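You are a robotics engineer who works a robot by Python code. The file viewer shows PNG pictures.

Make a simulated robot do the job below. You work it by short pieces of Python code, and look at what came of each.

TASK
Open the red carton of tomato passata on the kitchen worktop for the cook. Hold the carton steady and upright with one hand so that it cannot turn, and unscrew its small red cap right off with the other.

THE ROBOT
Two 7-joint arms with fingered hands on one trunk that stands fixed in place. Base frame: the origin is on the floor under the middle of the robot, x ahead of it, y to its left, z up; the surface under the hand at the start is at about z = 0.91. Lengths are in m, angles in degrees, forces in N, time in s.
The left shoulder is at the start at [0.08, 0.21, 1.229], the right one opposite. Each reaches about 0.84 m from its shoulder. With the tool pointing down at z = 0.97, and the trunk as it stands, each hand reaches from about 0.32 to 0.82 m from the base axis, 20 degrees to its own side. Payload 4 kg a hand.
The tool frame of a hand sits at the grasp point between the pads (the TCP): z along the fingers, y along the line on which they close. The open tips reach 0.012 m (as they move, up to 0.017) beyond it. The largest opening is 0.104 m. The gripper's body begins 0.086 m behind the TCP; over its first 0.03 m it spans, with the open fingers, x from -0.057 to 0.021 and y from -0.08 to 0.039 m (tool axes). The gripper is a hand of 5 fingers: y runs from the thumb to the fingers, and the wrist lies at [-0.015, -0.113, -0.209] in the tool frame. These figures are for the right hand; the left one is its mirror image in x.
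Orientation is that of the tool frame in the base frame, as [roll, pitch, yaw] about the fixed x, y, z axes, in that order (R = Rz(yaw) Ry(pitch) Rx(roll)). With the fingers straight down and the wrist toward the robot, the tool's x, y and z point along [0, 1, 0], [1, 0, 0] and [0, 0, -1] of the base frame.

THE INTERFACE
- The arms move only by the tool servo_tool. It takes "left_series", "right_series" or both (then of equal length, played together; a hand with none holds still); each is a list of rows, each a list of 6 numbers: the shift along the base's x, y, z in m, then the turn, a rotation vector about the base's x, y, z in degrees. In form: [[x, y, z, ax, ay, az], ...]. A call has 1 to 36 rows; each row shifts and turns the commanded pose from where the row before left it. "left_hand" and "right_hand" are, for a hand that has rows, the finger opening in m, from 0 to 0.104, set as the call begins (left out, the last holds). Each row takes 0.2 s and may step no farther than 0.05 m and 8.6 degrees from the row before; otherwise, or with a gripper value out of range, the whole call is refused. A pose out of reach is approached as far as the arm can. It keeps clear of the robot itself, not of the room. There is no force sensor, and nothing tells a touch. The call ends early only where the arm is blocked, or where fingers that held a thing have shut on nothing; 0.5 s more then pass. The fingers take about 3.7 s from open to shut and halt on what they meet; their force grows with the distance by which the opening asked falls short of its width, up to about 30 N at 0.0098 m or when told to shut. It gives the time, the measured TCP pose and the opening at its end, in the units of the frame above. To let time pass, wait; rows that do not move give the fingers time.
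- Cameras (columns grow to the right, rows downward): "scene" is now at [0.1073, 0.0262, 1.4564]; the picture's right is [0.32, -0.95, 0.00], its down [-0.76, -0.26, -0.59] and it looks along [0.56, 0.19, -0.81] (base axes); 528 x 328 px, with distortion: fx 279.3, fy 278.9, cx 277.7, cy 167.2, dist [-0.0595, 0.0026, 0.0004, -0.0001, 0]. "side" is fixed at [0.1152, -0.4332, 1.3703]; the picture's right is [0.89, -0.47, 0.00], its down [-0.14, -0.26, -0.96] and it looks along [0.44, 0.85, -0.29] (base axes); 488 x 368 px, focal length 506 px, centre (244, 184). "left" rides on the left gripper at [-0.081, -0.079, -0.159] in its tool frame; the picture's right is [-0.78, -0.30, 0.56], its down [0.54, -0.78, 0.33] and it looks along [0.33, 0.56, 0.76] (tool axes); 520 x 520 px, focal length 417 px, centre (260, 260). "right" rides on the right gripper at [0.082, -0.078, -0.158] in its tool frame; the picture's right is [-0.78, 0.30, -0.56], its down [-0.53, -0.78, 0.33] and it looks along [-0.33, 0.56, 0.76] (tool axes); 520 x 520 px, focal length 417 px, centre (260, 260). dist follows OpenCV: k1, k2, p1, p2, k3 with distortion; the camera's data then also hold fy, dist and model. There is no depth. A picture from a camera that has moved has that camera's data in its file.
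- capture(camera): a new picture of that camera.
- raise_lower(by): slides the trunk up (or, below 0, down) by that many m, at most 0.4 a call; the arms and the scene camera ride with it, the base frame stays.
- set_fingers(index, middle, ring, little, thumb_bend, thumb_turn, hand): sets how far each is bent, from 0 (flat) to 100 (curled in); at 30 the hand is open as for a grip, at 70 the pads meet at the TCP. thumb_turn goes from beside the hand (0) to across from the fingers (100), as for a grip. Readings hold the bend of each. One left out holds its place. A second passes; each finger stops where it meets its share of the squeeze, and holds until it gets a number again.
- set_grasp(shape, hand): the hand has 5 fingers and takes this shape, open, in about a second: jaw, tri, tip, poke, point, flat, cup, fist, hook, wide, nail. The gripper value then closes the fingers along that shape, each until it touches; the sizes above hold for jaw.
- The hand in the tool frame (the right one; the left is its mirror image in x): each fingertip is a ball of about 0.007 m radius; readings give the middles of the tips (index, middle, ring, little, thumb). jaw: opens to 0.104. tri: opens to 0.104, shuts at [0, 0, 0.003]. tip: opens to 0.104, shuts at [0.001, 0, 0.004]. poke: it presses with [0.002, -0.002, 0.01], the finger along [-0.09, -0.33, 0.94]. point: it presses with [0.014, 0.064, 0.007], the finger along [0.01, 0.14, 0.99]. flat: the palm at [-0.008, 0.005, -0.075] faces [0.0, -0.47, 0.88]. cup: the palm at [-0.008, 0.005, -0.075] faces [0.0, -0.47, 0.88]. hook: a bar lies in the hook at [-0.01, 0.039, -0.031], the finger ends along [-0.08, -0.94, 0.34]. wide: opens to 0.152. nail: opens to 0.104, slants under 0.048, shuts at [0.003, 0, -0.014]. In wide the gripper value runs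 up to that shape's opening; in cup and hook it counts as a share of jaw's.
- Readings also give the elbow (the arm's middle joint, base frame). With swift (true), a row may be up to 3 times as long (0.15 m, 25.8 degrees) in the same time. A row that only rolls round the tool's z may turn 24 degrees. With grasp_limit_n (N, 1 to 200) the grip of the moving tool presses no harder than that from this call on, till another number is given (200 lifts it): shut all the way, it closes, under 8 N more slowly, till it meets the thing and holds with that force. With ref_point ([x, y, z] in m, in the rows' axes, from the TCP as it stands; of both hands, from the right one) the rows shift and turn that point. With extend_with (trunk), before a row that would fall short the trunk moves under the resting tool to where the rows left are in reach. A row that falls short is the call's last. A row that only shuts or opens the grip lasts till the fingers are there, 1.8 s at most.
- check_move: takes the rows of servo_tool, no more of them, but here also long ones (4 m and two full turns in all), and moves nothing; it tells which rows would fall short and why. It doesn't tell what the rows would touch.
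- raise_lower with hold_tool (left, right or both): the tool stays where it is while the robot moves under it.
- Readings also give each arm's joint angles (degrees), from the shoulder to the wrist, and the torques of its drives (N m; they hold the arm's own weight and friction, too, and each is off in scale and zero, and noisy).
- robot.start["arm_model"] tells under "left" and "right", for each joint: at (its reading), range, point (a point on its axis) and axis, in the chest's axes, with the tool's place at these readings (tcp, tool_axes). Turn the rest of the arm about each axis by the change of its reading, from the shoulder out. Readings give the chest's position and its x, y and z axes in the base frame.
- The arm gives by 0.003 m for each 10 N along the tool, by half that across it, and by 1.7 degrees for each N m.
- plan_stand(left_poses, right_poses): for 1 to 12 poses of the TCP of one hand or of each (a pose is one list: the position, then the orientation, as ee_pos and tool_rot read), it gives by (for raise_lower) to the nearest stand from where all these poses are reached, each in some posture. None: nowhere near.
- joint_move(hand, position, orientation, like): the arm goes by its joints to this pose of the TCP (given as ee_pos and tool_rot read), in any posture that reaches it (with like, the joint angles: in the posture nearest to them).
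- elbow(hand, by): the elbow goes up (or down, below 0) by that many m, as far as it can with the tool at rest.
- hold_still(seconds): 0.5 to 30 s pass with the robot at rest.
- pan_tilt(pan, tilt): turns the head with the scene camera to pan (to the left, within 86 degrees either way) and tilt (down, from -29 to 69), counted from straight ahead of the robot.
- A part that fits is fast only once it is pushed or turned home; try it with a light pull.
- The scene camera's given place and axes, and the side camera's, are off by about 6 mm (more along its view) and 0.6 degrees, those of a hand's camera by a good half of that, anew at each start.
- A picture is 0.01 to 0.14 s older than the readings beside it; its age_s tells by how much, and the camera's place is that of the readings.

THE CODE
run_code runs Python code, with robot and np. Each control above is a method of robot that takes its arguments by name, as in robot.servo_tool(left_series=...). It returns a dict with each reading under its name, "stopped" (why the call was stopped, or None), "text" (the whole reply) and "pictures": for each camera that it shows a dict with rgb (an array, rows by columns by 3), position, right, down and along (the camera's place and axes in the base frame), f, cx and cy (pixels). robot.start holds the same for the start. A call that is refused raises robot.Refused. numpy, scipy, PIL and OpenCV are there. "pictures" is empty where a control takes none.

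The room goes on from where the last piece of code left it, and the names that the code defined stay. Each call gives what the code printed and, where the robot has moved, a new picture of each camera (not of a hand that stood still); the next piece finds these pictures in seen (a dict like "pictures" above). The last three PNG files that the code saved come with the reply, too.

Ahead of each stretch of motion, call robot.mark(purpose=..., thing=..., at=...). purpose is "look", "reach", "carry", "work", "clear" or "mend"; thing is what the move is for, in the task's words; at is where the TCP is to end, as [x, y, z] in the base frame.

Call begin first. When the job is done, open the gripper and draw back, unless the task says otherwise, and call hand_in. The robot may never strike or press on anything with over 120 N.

Request:
begin()

```text
The code runs in /workdir/runs/start0.
time: 0.0
left_ee_pos: [0.4746, 0.3124, 1.1735]
left_tool_rot: [-179.9, 0.1, 90.1]
left_gripper_width: 0.1037
left_shape: jaw
left_bend: [30.0, 30.0, 30.0, 30.0, 30.0, 97.0]
left_fingertips: [[-0.0058, 0.0574, 0.0028], [0.012, 0.0592, 0.0041], [0.0283, 0.0601, 0.0001], [0.0429, 0.0575, -0.0187], [0.0001, -0.0591, 0.0021]]
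left_joint angles: [58.3, 78.4, -41.1, 104.0, 64.5, -108.1, 25.7]
left_joint torques: [1.91, 10.74, 2.21, 0.4, -0.36, 0.87, -0.04]
left_elbow: [0.224, 0.4665, 1.1501]
right_ee_pos: [0.5817, -0.0477, 1.1571]
right_tool_rot: [-179.9, 0.1, 90.1]
right_gripper_width: 0.104
right_shape: jaw
right_bend: [30.0, 30.0, 30.0, 30.0, 30.0, 97.0]
right_fingertips: [[0.0064, 0.0575, 0.003], [-0.0106, 0.0587, 0.0039], [-0.0282, 0.0594, 0.0], [-0.0429, 0.0572, -0.0191], [0.0002, -0.0602, 0.002]]
right_joint angles: [1.9, 75.7, -34.9, 79.8, 23.6, -110.7, 36.0]
right_joint torques: [-0.53, 16.93, 1.85, 3.01, -0.32, 0.53, -0.15]
right_elbow: [0.3688, -0.2292, 1.14]
trunk travel left (down, up): [-0.604, 0.236]
chest position: [0.0026, 0.0017, 1.2292]
chest axes: [[1.0, 0.0004, -0.0029], [-0.0004, 1.0, -0.001], [0.0029, 0.001, 1.0]]
head pan, tilt: [18.7, 53.5]
at 0 s; pictures: scene, right, left, side
```

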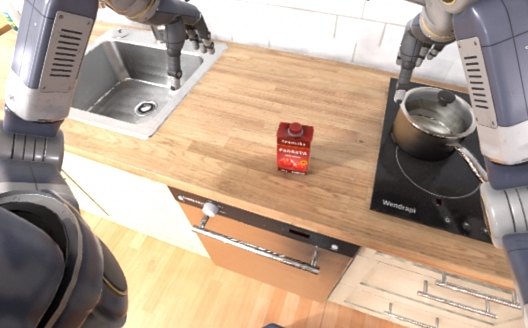

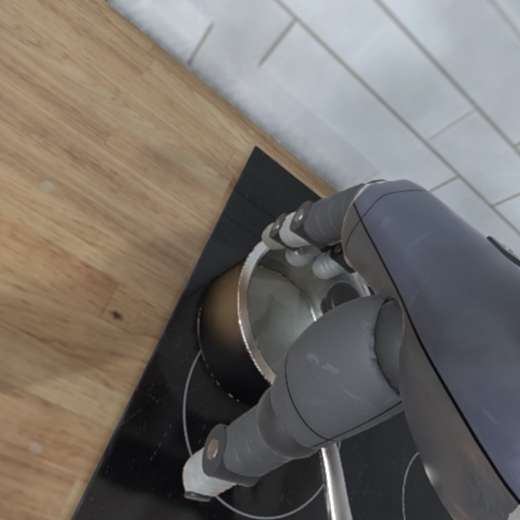

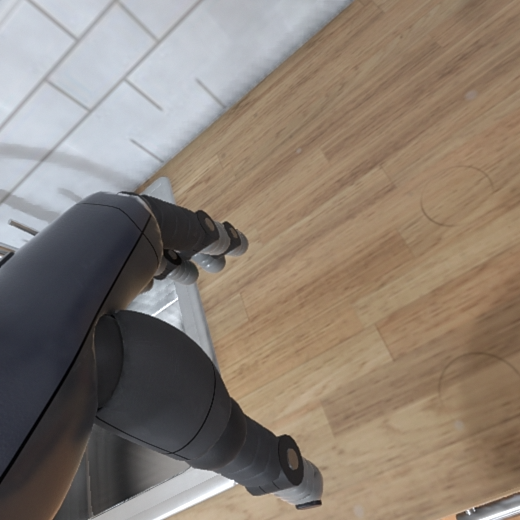

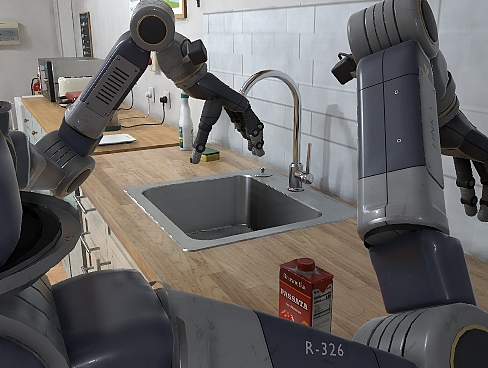

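```python
import cv2, json
from PIL import Image
S=robot.start
print(S.keys())
print(S['arm_model'])
for k,p in S['pictures'].items():
    print(k,{a:b for a,b in p.items() if a!='rgb'})
def crop(p,x0,y0,x1,y1,s,name):
    im=p['rgb'][y0:y1,x0:x1] if isinstance(p,dict) else p[y0:y1,x0:x1]
    im=cv2.resize(np.ascontiguousarray(im).astype(np.uint8),None,fx=s,fy=s,interpolation=cv2.INTER_CUBIC)
    Image.fromarray(im).save(name)
crop(S['pictures']['scene'],255,110,335,190,11,'a.png')
crop(S['pictures']['side'],260,245,350,345,9,'b.png')
```

```text
dict_keys(['stopped', 'text', 'time', 'left_ee_pos', 'left_tool_rot', 'left_gripper_width', 'left_shape', 'left_bend', 'left_fingertips', 'left_joint angles', 'left_joint torques', 'left_elbow', 'right_ee_pos', 'right_tool_rot', 'right_gripper_width', 'right_shape', 'right_bend', 'right_fingertips', 'right_joint angles', 'right_joint torques', 'right_elbow', 'trunk travel left (down, up)', 'chest position', 'chest axes', 'head pan, tilt', 'pictures', 'arm_model'])
{'left': {'at': [58.28, 78.35, -41.15, 103.96, 64.51, -108.08, 25.65], 'range': [[-107.0, 107.0], [-66.0, 124.0], [-147.0, 147.0], [2.0, 147.0], [-164.0, 164.0], [-115.0, 115.0], [-172.0, 172.0]], 'point': [[0.0762, 0.2087, 0.0705], [0.0764, 0.2088, 0.0005], [0.1228, 0.2838, -0.0174], [0.2183, 0.4631, -0.0741], [0.2527, 0.4084, -0.0003], [0.3535, 0.3244, 0.1558], [0.3959, 0.3244, 0.1001]], 'axis': [[-0.0029, -0.001, 1.0], [0.8506, -0.5258, 0.002], [-0.5156, -0.8333, 0.1995], [0.5726, -0.5083, -0.6433], [-0.4942, 0.412, -0.7655], [-0.344, -0.9014, -0.263], [-0.6055, -0.0011, 0.7958]], 'slides': [False, False, False, False, False, False, False], 'tcp': [0.468, 0.3096, -0.0529], 'tool_axes': [[-0.0005, 1.0, 0.001], [1.0, 0.0005, 0.0046], [0.0046, 0.001, -1.0]]}, 'right':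 {'at': [1.94, 75.69, -34.92, 79.82, 23.59, -110.7, 36.05], 'range': [[-107.0, 107.0], [-66.0, 124.0], [-147.0, 147.0], [2.0, 147.0], [-164.0, 164.0], [-115.0, 115.0], [-172.0, 172.0]], 'point': [[0.0762, -0.2113, 0.0701], [0.0764, -0.2112, 0.0001], [0.1636, -0.2142, -0.0219], [0.3628, -0.2323, -0.0891], [0.3816, -0.1769, -0.0104], [0.4607, -0.0647, 0.1405], [0.5031, -0.0646, 0.0848]], 'axis': [[0.0029, 0.001, -1.0], [-0.0338, -0.9994, -0.0011], [0.9692, -0.0325, -0.2443], [0.112, -0.8248, 0.5542], [0.3873, 0.5499, 0.74], [0.4689, -0.8086, 0.3554], [0.6056, 0.0015, -0.7957]], 'slides': [False, False, False, False, False, False, False], 'tcp': [0.5751, -0.0493, -0.0681], 'tool_axes': [[-0.0008, 1.0, 0.0013], [1.0, 0.0008, 0.0048], [0.0048, 0.0013, -1.0]]}}
scene {'position': array([0.1073, 0.0262, 1.4564]), 'right': array([ 0.3217, -0.9469,  0.    ]), 'down': array([-0.7631, -0.2592, -0.592 ]), 'along': array([ 0.5606,  0.1904, -0.8059]), 'f': 279.3, 'cx': 277.7, 'cy': 167.2, 'fy': 278.9, 'dist': array([-0.0595,  0.0026,  0.0004, -0.0001,  0.    ]), 'model': 'radial', 'age_s': 0.045}
right {'position': array([0.5053, 0.0343, 1.3167]), 'right': array([ 0.2973, -0.7768,  0.5551]), 'down': array([-0.7767, -0.5349, -0.3326]), 'along': array([ 0.5553, -0.3322, -0.7625]), 'f': 417.2, 'cx': 260.0, 'cy': 260.0, 'age_s': 0.052}
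left {'position': array([0.3977, 0.2302, 1.33  ]), 'right': array([-0.2968, -0.777 , -0.5551]), 'down': array([-0.777 ,  0.5344, -0.3326]), 'along': array([ 0.5551,  0.3326, -0.7624]), 'f': 417.2, 'cx': 260.0, 'cy': 260.0, 'age_s': 0.038}
side {'position': array([ 0.1152, -0.4332,  1.3703]), 'right': array([ 0.8852, -0.4653,  0.    ]), 'down': array([-0.137 , -0.2606, -0.9557]), 'along': array([ 0.4447,  0.8459, -0.2944]), 'f': 505.5, 'cx': 244.0, 'cy': 184.0, 'age_s': 0.067}
at 0 s; pictures: a.png, b.png
```

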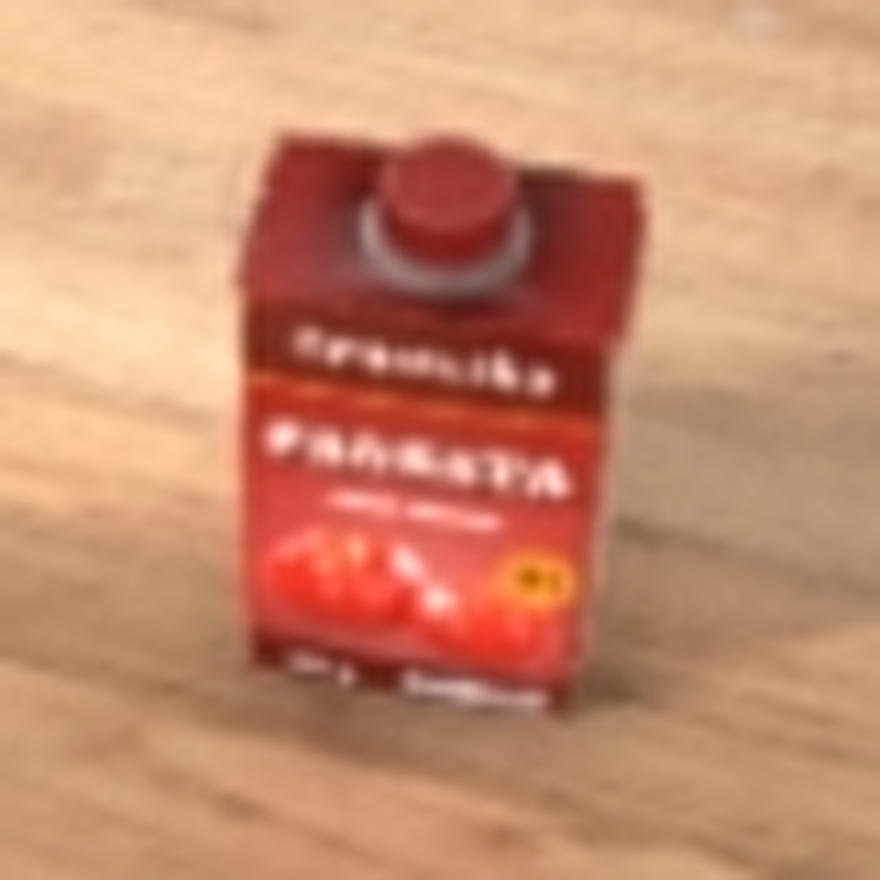

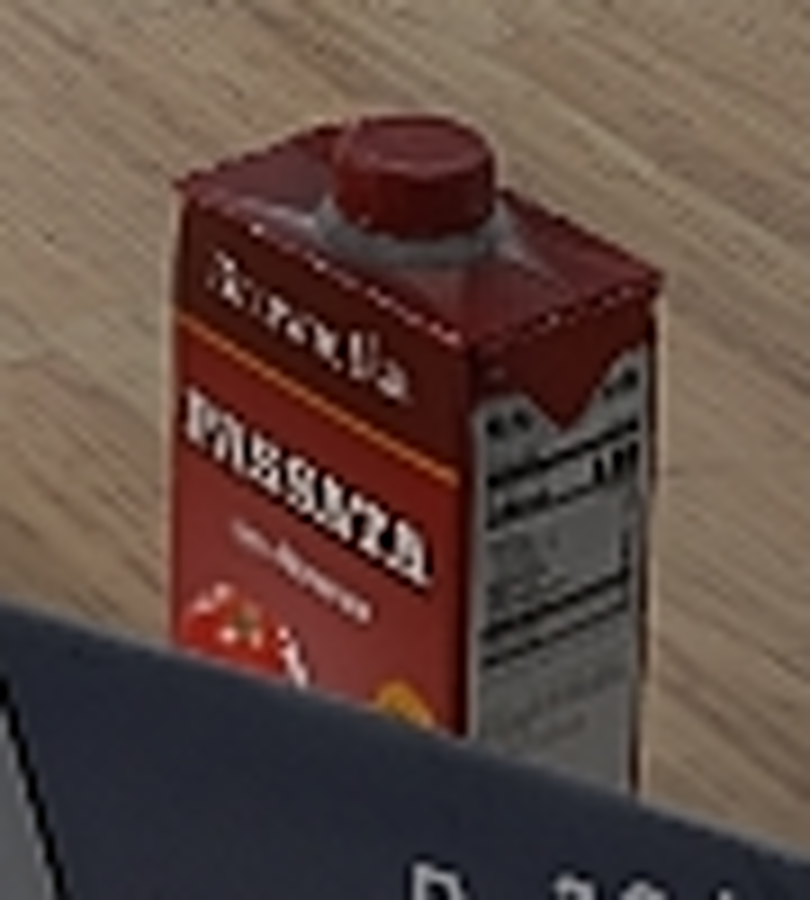

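```python
from scipy.spatial.transform import Rotation as Ro
from scipy.optimize import least_squares
np.set_printoptions(precision=4,suppress=True,linewidth=160)
def ray(p,u,v):
    fx=p['f'];fy=p.get('fy',fx)
    if 'dist' in p:
        K=np.array([[fx,0,p['cx']],[0,fy,p['cy']],[0,0,1.]])
        x,y=cv2.undistortPoints(np.array([[[u,v]]],float),K,np.array(p['dist'],float))[0,0]
    else: x,y=(u-p['cx'])/fx,(v-p['cy'])/fy
    d=x*np.array(p['right'])+y*np.array(p['down'])+np.array(p['along'])
    return np.array(p['position']),d/np.linalg.norm(d)
def proj(p,X):
    X=np.atleast_2d(X)-p['position']
    x=X@p['right']/(X@p['along']);y=X@p['down']/(X@p['along'])
    if 'dist' in p:
        k1,k2,p1,p2,k3=p['dist'];r2=x*x+y*y;g=1+k1*r2+k2*r2**2+k3*r2**3
        x,y=x*g+2*p1*x*y+p2*(r2+2*x*x),y*g+p1*(r2+2*y*y)+2*p2*x*y
    return np.c_[p['f']*x+p['cx'],p.get('fy',p['f'])*y+p['cy']]
def tri(*rs):
    A=sum(np.eye(3)-np.outer(d,d) for o,d in rs);b=sum((np.eye(3)-np.outer(d,d))@o for o,d in rs)
    X=np.linalg.solve(A,b);return X,[np.linalg.norm(np.cross(X-o,d)) for o,d in rs]
def onz(r,z):
    o,d=r;return o+d*(z-o[2])/d[2]
sc=S['pictures']['scene'];sd=S['pictures']['side']
A=lambda X,Y:ray(sc,255+X/11,110+Y/11)
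B=lambda X,Y:ray(sd,260+X/9,245+Y/9)
for n,a,b in [('FL',(238,285),(175,185)),('FR',(625,340),(472,348)),('BR',(647,180),(665,277)),('BL',(280,133),(360,118)),('cap',(449,183),(417,145))]:
    print(n,tri(A(*a),B(*b)))
for z in (0.9,0.91,0.92):
    print(onz(A(252,668),z),onz(A(572,718),z))
print('pot',onz(ray(sc,432,112),1.02),onz(ray(sc,397,112),1.02),onz(ray(sc,393,140),0.915),onz(ray(sc,487,180),1.02))
print('hob',onz(ray(sc,370,208),0.91),onz(ray(sc,391,78),0.91))
print('edge',onz(ray(sc,168,180),0.91),onz(ray(sc,360,238),0.91))
print('sink',onz(ray(sc,148,138),0.91),onz(ray(sc,228,45),0.91))
rc=S['pictures']['right'];lc=S['pictures']['left']
print('hobcorner',tri(ray(sc,391,78),ray(rc,255,146)))
print('sinkcorner',tri(ray(sc,228,45),ray(lc,167,177)))
print('sinkcorner front',tri(ray(sc,148,138),ray(sd,185,251)))
```

```text
FL (array([0.4842, 0.156 , 1.0267]), [np.float64(0.0015386569055629877), np.float64(0.001538656905562847)])
FR (array([0.4928, 0.0826, 1.0288]), [np.float64(0.0017650367268987638), np.float64(0.0017650367268986294)])
BR (array([0.5352, 0.0892, 1.0279]), [np.float64(0.001545735096730703), np.float64(0.0015457350967309554)])
BL (array([0.5246, 0.161 , 1.0278]), [np.float64(0.001678758083287055), np.float64(0.001678758083286964)])
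cap (array([0.5087, 0.1221, 1.0425]), [np.float64(0.0021861297219440507), np.float64(0.0021861297219437376)])
[0.4843 0.1537 0.9   ] [0.4942 0.0826 0.9   ]
[0.4776 0.1514 0.91  ] [0.4872 0.0816 0.91  ]
[0.4708 0.1491 0.92  ] [0.4803 0.0806 0.92  ]
pot [ 0.6776 -0.1593  1.02  ] [ 0.6492 -0.0803  1.02  ] [ 0.6652 -0.1037  0.915 ] [ 0.5125 -0.2655  1.02  ]
hob [ 0.447  -0.0736  0.91  ] [ 0.9461 -0.077   0.91  ]
edge [0.3681 0.3893 0.91  ] [ 0.3703 -0.0637  0.91  ]
sink [0.4678 0.5143 0.91  ] [0.9545 0.5058 0.91  ]
hobcorner (array([ 1.0156, -0.0847,  0.8642]), [np.float64(0.0010591640280289616), np.float64(0.001059164028028903)])
sinkcorner (array([1.0889, 0.584 , 0.8217]), [np.float64(0.0020921839753371145), np.float64(0.0020921839753373444)])
sinkcorner front (array([0.4692, 0.5157, 0.9086]), [np.float64(0.00036480205407095817), np.float64(0.0003648020540709561)])
at 0 s; pictures: none, as the robot has not moved
```

```python
AM=S['arm_model']
def fk(side,q,chest=None,axes=None):
    m=AM[side];R=np.eye(3);t=np.zeros(3);pts=[]
    for i in range(7):
        p=np.array(m['point'][i]);a=np.array(m['axis'][i]);a=a/np.linalg.norm(a)
        pts.append(R@p+t)
        Ri=Ro.from_rotvec(a*np.radians(q[i]-m['at'][i])).as_matrix()
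        t=R@(p-Ri@p)+t;R=R@Ri
    c=np.array(S['chest position']) if chest is None else np.array(chest)
    C=np.array(S['chest axes'] if axes is None else axes).T
    return C@(R@np.array(m['tcp'])+t)+c, C@R@np.array(m['tool_axes']).T, np.array(pts)@C.T+c
print(fk('right',S['right_joint angles']))
def rpy(R): return Ro.from_matrix(R).as_euler('xyz',degrees=True)
def Rm(e): return Ro.from_euler('xyz',e,degrees=True).as_matrix()
def Rz(a): return Ro.from_euler('z',a,degrees=True).as_matrix()
Rdown=np.array([[0,1,0],[1,0,0],[0,0,-1.]]).T
def ik(side,P,R,q0,dz=0,w=0.002):
    rg=np.array(AM[side]['range']);c=np.array(S['chest position'])+[0,0,dz]
    def f(q):
        p,r,_=fk(side,q,c)
        return np.r_[(p-P)*100,Ro.from_matrix(r@R.T).as_rotvec()*20,w*(q-q0)]
    s=least_squares(f,np.clip(q0,rg[:,0]+2.1,rg[:,1]-2.1),bounds=(rg[:,0]+2,rg[:,1]-2))
    return s.x,np.linalg.norm(s.fun[:6]),fk(side,s.x,c)[2]
cap=np.array([0.509,0.122,1.041])
for dz in (0,0.1,0.2):
    print('dz',dz)
    for seq in (range(0,-121,-20),range(0,261,20)):
        q=np.array(S['right_joint angles'])
        for th in seq:
            q,e,pts=ik('right',cap,Rz(th)@Rdown,q,dz)
            print(th,q.round(0),round(e,2),pts[3].round(2))
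            if e>1:break
def Rleft(yaw,tilt):
    y=Rz(yaw)@[1,0,0];a=Rz(yaw)@[0,-1,0];t=np.radians(tilt)
    z=np.cos(t)*a-np.sin(t)*np.array([0,0,1]);return np.c_[np.cross(y,z),y,z]
for dz in (0,0.1,0.2):
    q,e,pts=ik('left',np.array([0.509,0.122,0.97]),Rleft(7.5,15),np.array(S['left_joint angles']),dz);print(q,e,pts[3],pts[5])
```

```text
(array([ 0.5774, -0.0472,  1.1595]), array([[-0.0024,  1.    ,  0.0017],
       [ 1.    ,  0.0024,  0.0001],
       [ 0.0001,  0.0017, -1.    ]]), array([[ 0.0791, -0.2095,  1.2993],
       [ 0.0791, -0.2095,  1.2293],
       [ 0.1662, -0.2124,  1.2071],
       [ 0.3653, -0.2303,  1.1393],
       [ 0.3843, -0.1749,  1.2179],
       [ 0.4637, -0.0625,  1.3685],
       [ 0.5059, -0.0624,  1.3127]]))
dz 0
0 [ -19.   64.  -46.   76.   12. -104.   58.] 0.0 [ 0.33 -0.14  1.09]
-20 [ -25.   67.  -45.   67.    6. -113.   74.] 0.0 [ 0.33 -0.11  1.1 ]
-40 [ -24.   85.  -75.   54.   41. -113.  106.] 0.0 [ 0.36 -0.11  1.2 ]
-60 [ -31.   93.  -91.   37.   62. -113.  121.] 0.0 [ 0.35 -0.07  1.24]
-80 [ -43.   96. -124.   12.   96. -113.  128.] 0.01 [ 0.31 -0.02  1.27]
-100 [ -42.   98. -145.   13.  125. -113.  145.] 2.18 [ 0.31 -0.02  1.29]
0 [ -19.   64.  -46.   76.   12. -104.   58.] 0.0 [ 0.33 -0.14  1.09]
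20 [-13.  62. -45.  81.  21. -96.  40.] 0.0 [ 0.34 -0.17  1.08]
40 [ -8.  61. -44.  81.  33. -89.  19.] 0.0 [ 0.34 -0.19  1.07]
60 [ -6.  62. -41.  76.  46. -86.  -4.] 0.0 [ 0.34 -0.19  1.08]
80 [ -7.  65. -38.  67.  59. -87. -28.] 0.0 [ 0.34 -0.19  1.09]
100 [-10.  70. -36.  54.  68. -93. -51.] 0.0 [ 0.35 -0.17  1.11]
120 [ -15.   77.  -35.   38.   73. -100.  -74.] 0.0 [ 0.36 -0.15  1.14]
140 [ -23.   87.  -37.   13.   73. -107. -101.] 0.0 [ 0.36 -0.1   1.2 ]
160 [ -28.   91.  -39.    4.   70. -112. -122.] 1.64 [ 0.35 -0.08  1.22]
dz 0.1
0 [-17.  53. -51.  74.   7. -93.  62.] 0.0 [ 0.31 -0.16  1.14]
-20 [ -24.   56.  -48.   65.    2. -102.   79.] 0.0 [ 0.31 -0.12  1.15]
-40 [ -32.   61.  -44.   52.    0. -109.   95.] 0.0 [ 0.3  -0.09  1.17]
-60 [ -39.   68.  -38.   35.    1. -112.  111.] 0.0 [ 0.3  -0.05  1.2 ]
-80 [ -46.   80.  -34.    6.    5. -108.  126.] 0.0 [ 0.29 -0.01  1.26]
-100 [ -45.   81.  -29.    4.    8. -111.  143.] 1.92 [ 0.29 -0.01  1.27]
0 [-17.  53. -51.  74.   7. -93.  62.] 0.0 [ 0.31 -0.16  1.14]
20 [-10.  51. -52.  79.  15. -83.  42.] 0.0 [ 0.3  -0.19  1.13]
40 [ -4.  51. -52.  79.  29. -75.  19.] 0.0 [ 0.31 -0.21  1.13]
60 [ -2.  53. -50.  74.  44. -72.  -6.] 0.0 [ 0.31 -0.22  1.14]
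80 [ -3.  56. -47.  65.  59. -75. -32.] 0.0 [ 0.32 -0.21  1.15]
100 [ -7.  61. -44.  52.  70. -82. -57.] 0.0 [ 0.34 -0.19  1.17]
120 [-14.  69. -43.  35.  76. -90. -81.] 0.0 [ 0.35 -0.16  1.21]
140 [ -25.   80.  -43.    6.   77.  -98. -110.] 0.0 [ 0.35 -0.1   1.26]
160 [ -28.   82.  -44.    4.   73. -103. -127.] 1.9 [ 0.35 -0.08  1.27]
dz 0.2
0 [-17.  45. -54.  66.   1. -79.  66.] 0.0 [ 0.28 -0.17  1.21]
-20 [-26.  49. -50.  56.  -2. -89.  85.] 0.0 [ 0.28 -0.13  1.22]
-40 [-34.  55. -45.  42.  -1. -96. 101.] 0.0 [ 0.28 -0.09  1.24]
-60 [-43.  64. -39.  21.   2. -97. 116.] 0.0 [ 0.28 -0.04  1.28]
-80 [-47.  71. -35.   4.   6. -96. 131.] 1.3 [ 0.28 -0.01  1.32]
0 [-17.  45. -54.  66.   1. -79.  66.] 0.0 [ 0.28 -0.17  1.21]
20 [ -9.  43. -57.  71.  10. -69.  45.] 0.0 [ 0.28 -0.2   1.2 ]
40 [ -3.  44. -59.  71.  25. -60.  20.] 0.0 [ 0.28 -0.22  1.21]
60 [ -0.  46. -58.  66.  44. -57. -10.] 0.0 [ 0.29 -0.22  1.21]
80 [ -3.  50. -54.  56.  62. -61. -40.] 0.0 [ 0.3  -0.21  1.23]
100 [ -9.  56. -50.  42.  73. -70. -67.] 0.0 [ 0.32 -0.19  1.25]
120 [-18.  65. -47.  21.  80. -80. -94.] 0.0 [ 0.34 -0.14  1.29]
140 [ -26.   72.  -46.    4.   79.  -87. -117.] 1.28 [ 0.34 -0.1   1.32]
[ 56.315    9.3744 -42.0781  94.4692  76.1764 -62.0533  10.7548] 0.0013502996757771188 [0.0868 0.2465 0.9309] [0.3696 0.3114 1.0096]
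[ 55.1348   6.6934 -40.7622  77.2852  85.0221 -58.9036 -10.9093] 0.001673668512036876 [0.0796 0.2344 1.0296] [0.3695 0.3114 1.0096]
[ 43.7686  11.376  -33.8493  52.5432 101.0057 -56.5847 -34.7054] 0.0028167628425023487 [0.1022 0.2483 1.1319] [0.3695 0.3114 1.0097]
at 0 s; pictures: none, as the robot has not moved
```

```python
st=dict(S)
def pose(side): return np.array(st[side+'_ee_pos']),Rm(st[side+'_tool_rot'])
def delta(p0,R0,p1,R1): return np.r_[p1-p0,Ro.from_matrix(R1@R0.T).as_rotvec(degrees=True)].tolist()
p,R=pose('right')
for th0 in (-20,-40,-60):
    rows=[delta(p,R,cap+[0,0,0.06],Rz(th0)@Rdown),[0,0,-0.06,0,0,0]]+[[0,0,0,0,0,10]]*((140-th0)//10)
    print(th0,robot.check_move(right_series=rows)['text'])
p,R=pose('left')
RL=Rleft(7.5,15);G=np.array([0.509,0.122,0.97])
rows=[delta(p,R,G-RL[:,2]*0.11,RL),np.r_[RL[:,2]*0.11,0,0,0].tolist()]
print(rows)
r=robot.check_move(left_series=rows);print(r)
```

```text
-20 every row is in reach
right fingertips at the last pose, as now bent (base frame): [[0.46, 0.154, 1.039], [0.47, 0.168, 1.038], [0.481, 0.181, 1.042], [0.492, 0.191, 1.061], [0.553, 0.084, 1.04]]
-40 every row is in reach
right fingertips at the last pose, as now bent (base frame): [[0.46, 0.154, 1.039], [0.47, 0.168, 1.038], [0.481, 0.181, 1.042], [0.492, 0.191, 1.061], [0.553, 0.084, 1.04]]
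-60 every row is in reach
right fingertips at the last pose, as now bent (base frame): [[0.46, 0.154, 1.039], [0.47, 0.168, 1.038], [0.481, 0.181, 1.042], [0.492, 0.191, 1.061], [0.553, 0.084, 1.04]]
[[0.020531351792022867, -0.08505715833631966, -0.17502990503872273, -74.77626679045309, -5.052097255685224, 6.379844851725642], [0.013868648207977098, -0.10534284166368035, -0.02847009496127728, 0.0, 0.0, 0.0]]
{'stopped': None, 'text': 'every row is in reach\nleft fingertips at the last pose, as now bent (base frame): [[0.566, 0.124, 0.975], [0.567, 0.127, 0.958], [0.566, 0.136, 0.943], [0.561, 0.157, 0.933], [0.45, 0.111, 0.969]]', 'every row is in reach': '', 'left fingertips at the last pose, as now bent (base frame)': [[0.566, 0.124, 0.975], [0.567, 0.127, 0.958], [0.566, 0.136, 0.943], [0.561, 0.157, 0.933], [0.45, 0.111, 0.969]], 'pictures': {}}
at 0 s; pictures: scene, side
```

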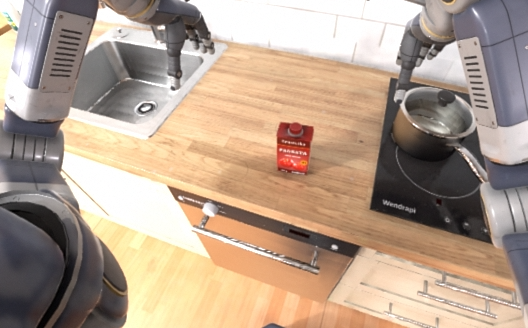

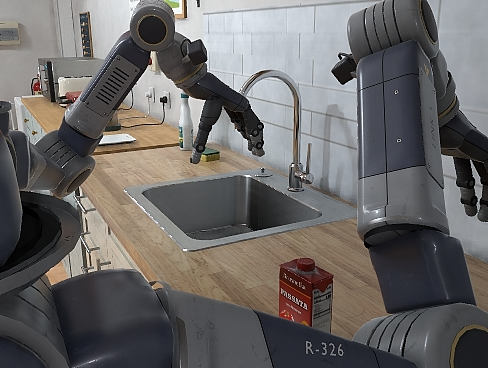

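```python
cmd={s:pose(s) for s in ('left','right')}
def path(side,p1,R1,n=None,ease=True,start=None,maxd=0.035,maxa=8.0):
    p0,R0=cmd[side] if start is None else start
    d=np.array(delta(p0,R0,np.array(p1),R1))
    k=n or 1
    while True:
        w=np.ones(k)
        if ease and k>=4: w[0]=w[-1]=0.4;w[1]=w[-2]=0.8
        w/=w.sum()
        if w.max()*np.linalg.norm(d[:3])<=maxd and w.max()*np.linalg.norm(d[3:])<=maxa:break
        k+=1
    return [(d*x).tolist() for x in w]
def show(r,sides=('left','right')):
    print('t',r.get('time'),'stopped',r['stopped'],'chest',r.get('chest position'))
    for s in sides:
        for k in ('ee_pos','tool_rot','gripper_width','bend','fingertips','joint angles','joint torques','elbow'):
            if s+'_'+k in r: print(' ',s,k,r[s+'_'+k])
def go(quiet=False,**kw):
    r=robot.servo_tool(**kw);st.update(r)
    for s in ('left','right'):
        if s+'_series' in kw:
            if r['stopped']: cmd[s]=pose(s)
            else:
                p,R=cmd[s]
                for row in kw[s+'_series']:
                    p=p+np.array(row[:3]);R=Ro.from_rotvec(row[3:],degrees=True).as_matrix()@R
                cmd[s]=(p,R)
    if not quiet: show(r,[s for s in ('left','right') if s+'_series' in kw])
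    return r
pre=G-RL[:,2]*0.085
robot.mark(purpose='reach',thing='red carton of tomato passata',at=G.tolist())
r=go(left_series=path('left',pre,RL),left_hand=0.104)
print(r['text'])
```

```text
t 3.4 stopped None chest [0.0022, 0.0013, 1.2293]
  left ee_pos [0.4982, 0.202, 0.9937]
  left tool_rot [179.5, 74.8, 97.4]
  left gripper_width 0.1037
  left bend [30.0, 30.0, 30.0, 30.0, 30.0, 97.0]
  left fingertips [[-0.0058, 0.0574, 0.0028], [0.012, 0.0592, 0.0041], [0.0283, 0.0601, 0.0001], [0.0429, 0.0575, -0.0187], [0.0001, -0.0591, 0.0021]]
  left joint angles [68.9, 16.1, -43.5, 93.7, 83.2, -72.3, 11.0]
  left joint torques [1.39, 4.71, -0.53, 6.63, 0.98, 0.46, -0.05]
  left elbow [0.0903, 0.2815, 0.935]
time: 3.4
left_ee_pos: [0.4982, 0.202, 0.9937]
left_tool_rot: [179.5, 74.8, 97.4]
left_gripper_width: 0.1037
left_shape: jaw
left_bend: [30.0, 30.0, 30.0, 30.0, 30.0, 97.0]
left_fingertips: [[-0.0058, 0.0574, 0.0028], [0.012, 0.0592, 0.0041], [0.0283, 0.0601, 0.0001], [0.0429, 0.0575, -0.0187], [0.0001, -0.0591, 0.0021]]
left_joint angles: [68.9, 16.1, -43.5, 93.7, 83.2, -72.3, 11.0]
left_joint torques: [1.39, 4.71, -0.53, 6.63, 0.98, 0.46, -0.05]
left_elbow: [0.0903, 0.2815, 0.935]
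right_ee_pos: [0.5807, -0.0485, 1.1575]
right_tool_rot: [-179.9, 0.2, 90.1]
right_gripper_width: 0.104
right_shape: jaw
right_bend: [30.0, 30.0, 30.0, 30.0, 30.0, 97.0]
right_fingertips: [[0.0064, 0.0575, 0.003], [-0.0106, 0.0587, 0.0039], [-0.0282, 0.0594, 0.0], [-0.0429, 0.0572, -0.0191], [0.0002, -0.0602, 0.002]]
right_joint angles: [1.9, 75.8, -34.9, 79.7, 23.6, -110.7, 36.0]
right_joint torques: [-0.57, 16.7, 1.72, 2.73, -0.32, 0.5, -0.17]
right_elbow: [0.3688, -0.2292, 1.14]
left joints allow a turn about the tool's z of: [110.0, -170.0]
trunk travel left (down, up): [-0.604, 0.236]
chest position: [0.0022, 0.0013, 1.2293]
chest axes: [[1.0, 0.0, -0.0026], [0.0, 1.0, -0.0006], [0.0026, 0.0006, 1.0]]
head pan, tilt: [18.7, 53.5]
at 3 s; pictures: scene, left, side
```

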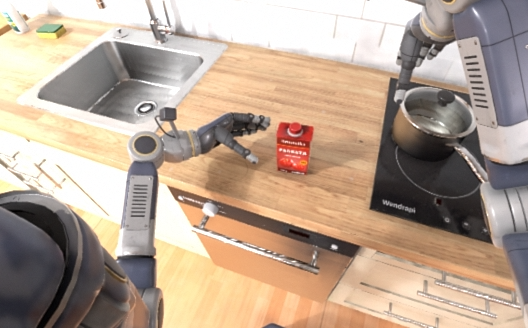

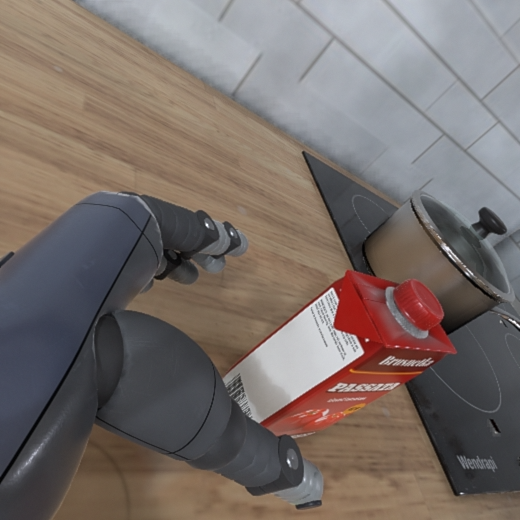

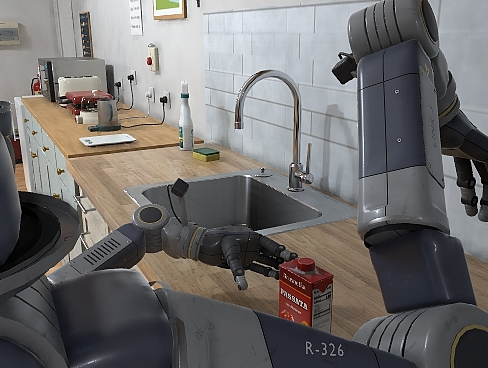

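```python
P1=dict(seen);st1=dict(st)
def tips(side,s=None):
    s=s or st
    return np.array(s[side+'_fingertips'])@Rm(s[side+'_tool_rot']).T+np.array(s[side+'_ee_pos'])
def over(p,pts,x0,y0,x1,y1,s,name,lines=()):
    im=cv2.resize(np.ascontiguousarray(p['rgb'][y0:y1,x0:x1]).astype(np.uint8),None,fx=s,fy=s,interpolation=cv2.INTER_CUBIC)
    if len(pts):
        for u,v in proj(p,np.array(pts)): cv2.circle(im,(int((u-x0)*s),int((v-y0)*s)),3,(0,255,0),-1)
    for L in lines:
        q=((proj(p,np.array(L))-[x0,y0])*s).astype(np.int32);cv2.polylines(im,[q],False,(0,255,255),1,cv2.LINE_AA)
    Image.fromarray(im).save(name)
pts=[[0.4842,0.156,1.0267],[0.4928,0.0826,1.0288],[0.5352,0.0892,1.0279],[0.5246,0.161,1.0278],[0.5087,0.1221,1.0425]]+list(tips('left'))
over(P1['left'],pts,200,200,480,520,3.5,'a.png')
over(P1['scene'],pts,225,100,335,190,9,'b.png')
over(P1['side'],pts,220,225,350,345,8,'c.png')
```

```text
at 3 s; pictures: a.png, b.png, c.png
```

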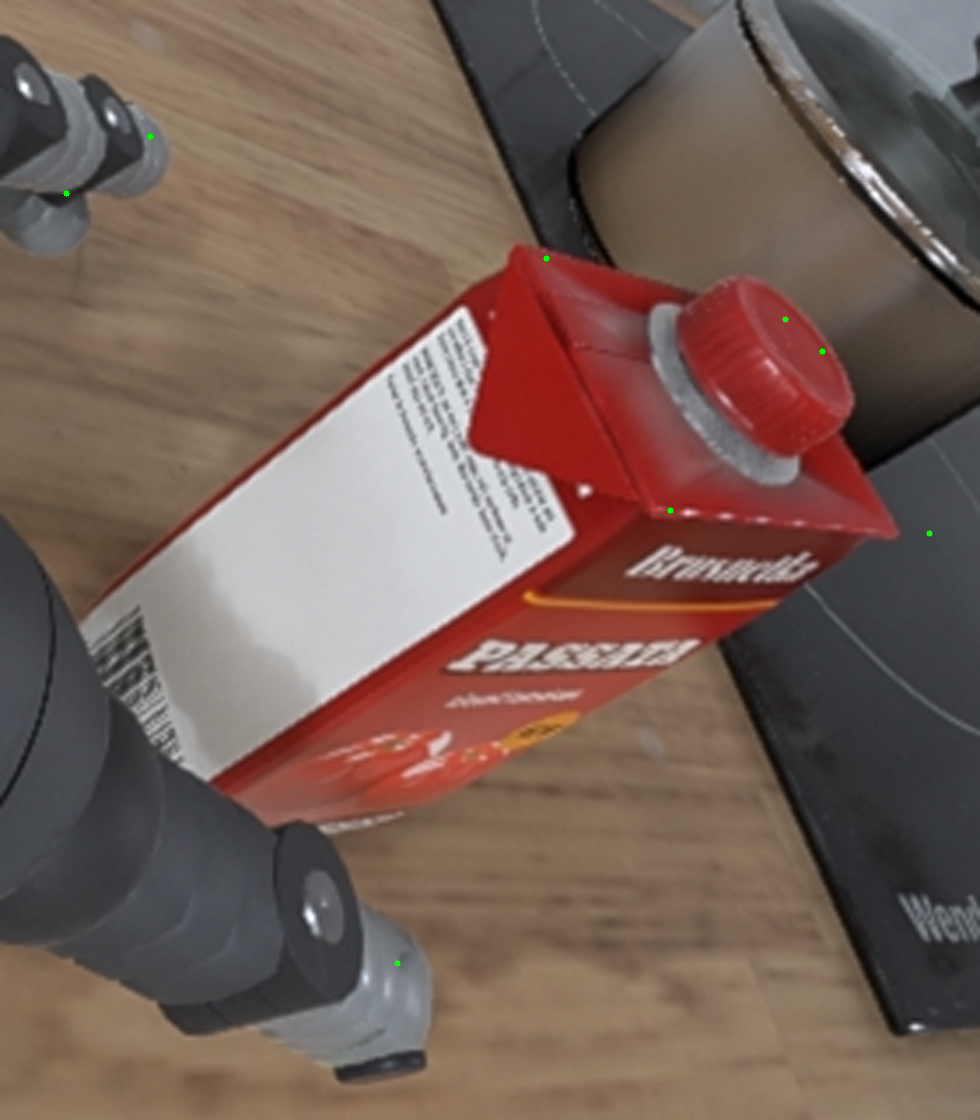

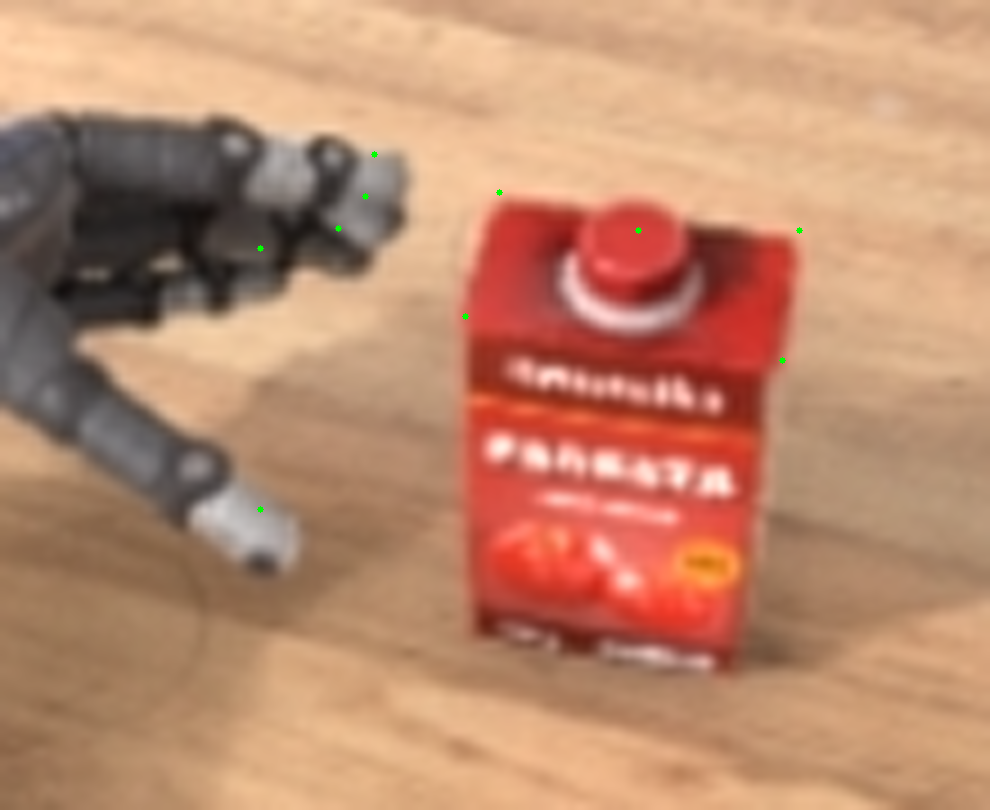

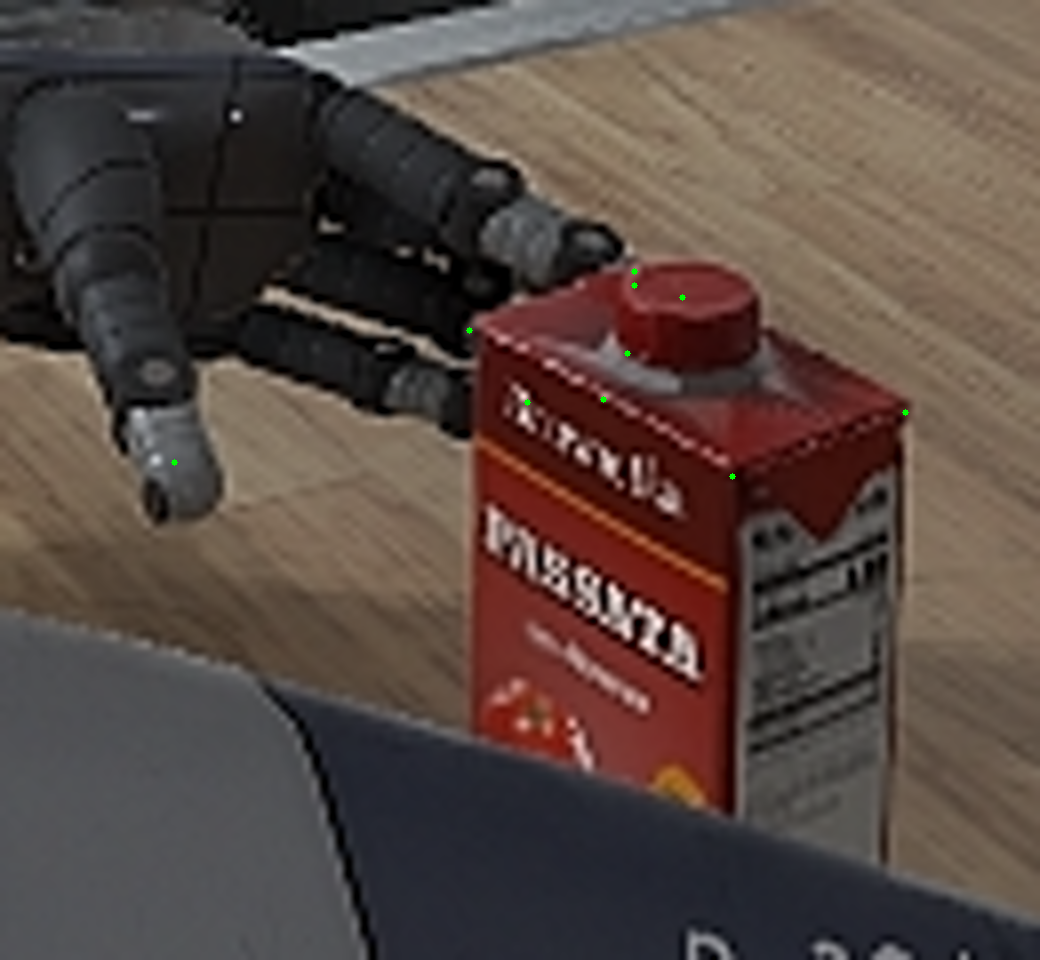

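```python
def adj(p,e):
    q=dict(p);M=np.c_[p['right'],p['down'],p['along']]
    q['position']=np.array(p['position'])+M@e[:3];M=M@Ro.from_rotvec(e[3:],degrees=True).as_matrix()
    q['right'],q['down'],q['along']=M.T;return q
def box(b):
    x,y,z,yaw,w,d,h=b;R=Rz(yaw);c=np.array([x,y,z])
    return dict(FL=c+R@[-d/2,w/2,0],FR=c+R@[-d/2,-w/2,0],BR=c+R@[d/2,-w/2,0],BL=c+R@[d/2,w/2,0],cap=c+[0,0,h])
obs=[]
for n,a,b in [('FL',(238,285),(175,185)),('FR',(625,340),(472,348)),('BR',(647,180),(665,277)),('BL',(280,133),None),('cap',(449,183),(417,145))]:
    obs.append(('scene',sc,n,(255+a[0]/11,110+a[1]/11),0.5))
    if b: obs.append(('side',sd,n,(260+b[0]/9,245+b[1]/9),0.5))
for n,a in [('BL',(518,245)),('FL',(652,513)),('FR',(898,536)),('cap',(797,350))]:
    obs.append(('left',P1['left'],n,(200+a[0]/3.5,200+a[1]/3.5),0.8))
T=tips('left',st1)
obs+=[('left',P1['left'],T[4],(200+375/3.5,200+1000/3.5),5),('left',P1['left'],T[0],(200+130/3.5,200+155/3.5),4),
('scene',P1['scene'],T[4],(225+268/9,100+538/9),1),('scene',P1['scene'],T[0],(225+380/9,100+178/9),1),('side',P1['side'],T[4],(220+185/8,225+482/8),1.2)]
CI={'scene':0,'side':1,'left':2}
def res(v):
    bx=box(v[:7]);E=v[7:].reshape(-1,6);o=[]
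    for c,p,n,uv,s in obs:
        X=bx[n] if isinstance(n,str) else n
        o+=list((proj(adj(p,E[CI[c]]),X)[0]-uv)/s)
    for c,i in CI.items():
        k=1 if i<2 else 0.6
        o+=list(E[i]/(k*np.array([.004,.004,.007,.4,.4,.4])))
    return np.array(o)
s=least_squares(res,np.r_[0.509,0.122,1.028,7.5,0.073,0.042,0.015,np.zeros(18)],x_scale='jac')
print(s.x[:7]);print(s.x[7:].reshape(-1,6));print(np.sqrt(np.diag(np.linalg.inv(s.jac.T@s.jac)))[:7]);print(s.fun.round(1))
E=s.x[7:].reshape(-1,6);BX=s.x[:7]
```

```text
[0.5113 0.126  1.0297 7.6509 0.0727 0.0426 0.0144]
[[-0.0013 -0.0026  0.0018  0.2974 -0.0985  0.1131]
 [-0.0008 -0.0003 -0.0007  0.1848 -0.0353  0.1842]
 [ 0.0021 -0.0026  0.0014  0.056   0.101  -0.2165]]
[0.0012 0.0012 0.0012 0.3994 0.0008 0.0006 0.0004]
[ 0.1  0.4 -0.  -0.7 -0.7  0.3 -0.4  0.5  0.1  0.3  0.2 -0.3  0.1 -0.3  0.1 -0.6  0.2  0.6 -0.5  1.2  0.4 -0.3  0.7 -0.  -0.5 -1.  -0.1 -0.2  0.3 -0.1  0.2
 -0.5  0.2 -0.1 -0.2 -0.5 -0.3 -0.7  0.3  0.7 -0.2  0.3 -0.2 -0.1 -0.1  0.5 -0.1  0.5  0.9 -1.1  0.3  0.2  0.4 -0.9]
at 3 s; pictures: none, as the robot has not moved
```

```python
G=np.array([0.5116,0.124,0.970]);RL=Rleft(7.6,15)
robot.mark(purpose='reach',thing='red carton of tomato passata',at=G.tolist())
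r=go(left_series=path('left',G,RL,n=7),left_hand=0.078)
r=go(left_series=[[0]*6],left_hand=0.0,grasp_limit_n=20)
```

```text
t 5.3 stopped None chest [0.0018, -0.0001, 1.2288]
  left ee_pos [0.509, 0.1218, 0.9692]
  left tool_rot [179.5, 74.8, 97.3]
  left gripper_width 0.0782
  left bend [40.0, 40.0, 40.0, 40.0, 40.0, 99.0]
  left fingertips [[-0.0056, 0.046, 0.0041], [0.0104, 0.0457, 0.0035], [0.027, 0.0468, -0.0001], [0.0429, 0.048, -0.0141], [0.0, -0.0463, 0.0027]]
  left joint angles [61.1, 9.3, -47.2, 95.4, 76.2, -61.4, 11.0]
  left joint torques [1.73, 4.34, -0.91, 7.34, 0.98, 0.51, -0.05]
  left elbow [0.0857, 0.2478, 0.9343]
t 7.6 stopped None chest [0.0018, -0.0001, 1.2288]
  left ee_pos [0.5099, 0.121, 0.9699]
  left tool_rot [179.1, 74.8, 96.9]
  left gripper_width 0.0386
  left bend [55.0, 55.0, 55.0, 57.0, 55.0, 100.0]
  left fingertips [[-0.005, 0.0268, 0.0039], [0.0112, 0.0271, 0.0037], [0.028, 0.0272, -0.0003], [0.0434, 0.0257, -0.0122], [-0.0012, -0.029, 0.0031]]
  left joint angles [61.1, 9.3, -47.2, 95.5, 76.3, -61.4, 11.0]
  left joint torques [1.62, 4.32, -0.7, 6.94, 1.1, 0.58, -0.04]
  left elbow [0.0857, 0.2478, 0.9343]
at 8 s; pictures: scene, left, side
```

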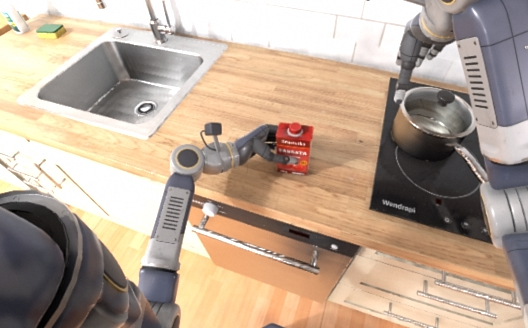

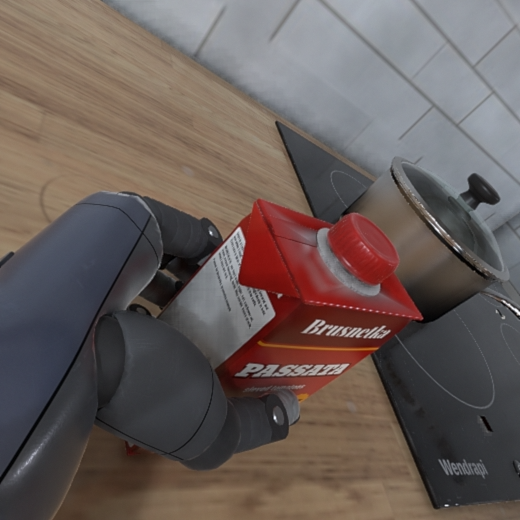

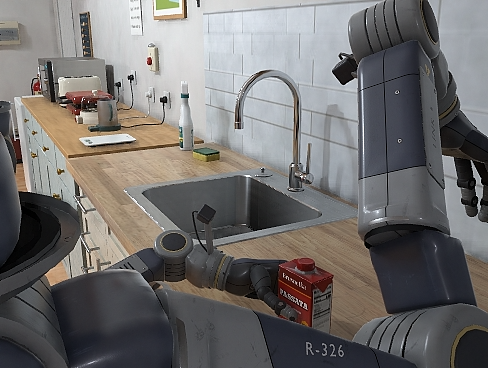

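```python
P2=dict(seen);st2=dict(st)
def circ(c,r,n=36): return [np.array(c)+[r*np.cos(a),r*np.sin(a),0] for a in np.linspace(0,2*np.pi,n+1)]
bx=box(BX)
L=[[bx[k] for k in ('FL','FR','BR','BL','FL')],circ(bx['cap'],0.013),circ(bx['cap']-[0,0,0.011],0.013)]+[[bx[k],bx[k]*[1,1,0]+[0,0,0.91]] for k in ('FL','FR','BL')]
over(adj(P2['left'],E[2]),tips('left'),180,170,440,430,4,'a.png',L)
over(adj(P2['scene'],E[0]),tips('left'),245,100,335,190,10,'b.png',L)
over(adj(P2['side'],E[1]),tips('left'),250,245,350,345,9,'c.png',L)
print(r['text'])
```

```text
time: 7.6
left_ee_pos: [0.5099, 0.121, 0.9699]
left_tool_rot: [179.1, 74.8, 96.9]
left_gripper_width: 0.0386
left_shape: jaw
left_bend: [55.0, 55.0, 55.0, 57.0, 55.0, 100.0]
left_fingertips: [[-0.005, 0.0268, 0.0039], [0.0112, 0.0271, 0.0037], [0.028, 0.0272, -0.0003], [0.0434, 0.0257, -0.0122], [-0.0012, -0.029, 0.0031]]
left_joint angles: [61.1, 9.3, -47.2, 95.5, 76.3, -61.4, 11.0]
left_joint torques: [1.62, 4.32, -0.7, 6.94, 1.1, 0.58, -0.04]
left_elbow: [0.0857, 0.2478, 0.9343]
right_ee_pos: [0.5815, -0.0481, 1.1569]
right_tool_rot: [-179.9, 0.2, 90.1]
right_gripper_width: 0.104
right_shape: jaw
right_bend: [30.0, 30.0, 30.0, 30.0, 30.0, 97.0]
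right_fingertips: [[0.0064, 0.0575, 0.003], [-0.0106, 0.0587, 0.0039], [-0.0282, 0.0594, 0.0], [-0.0429, 0.0572, -0.0191], [0.0002, -0.0602, 0.002]]
right_joint angles: [1.9, 75.7, -34.9, 79.7, 23.6, -110.6, 36.0]
right_joint torques: [-0.64, 16.87, 1.78, 2.67, -0.31, 0.55, -0.1]
right_elbow: [0.3688, -0.2292, 1.14]
left joints allow a turn about the tool's z of: [130.0, -180.0]
trunk travel left (down, up): [-0.604, 0.236]
chest position: [0.0018, -0.0001, 1.2288]
chest axes: [[1.0, 0.0, -0.0027], [0.0, 1.0, -0.0004], [0.0027, 0.0004, 1.0]]
head pan, tilt: [18.7, 53.5]
at 8 s; pictures: a.png, b.png, c.png
```

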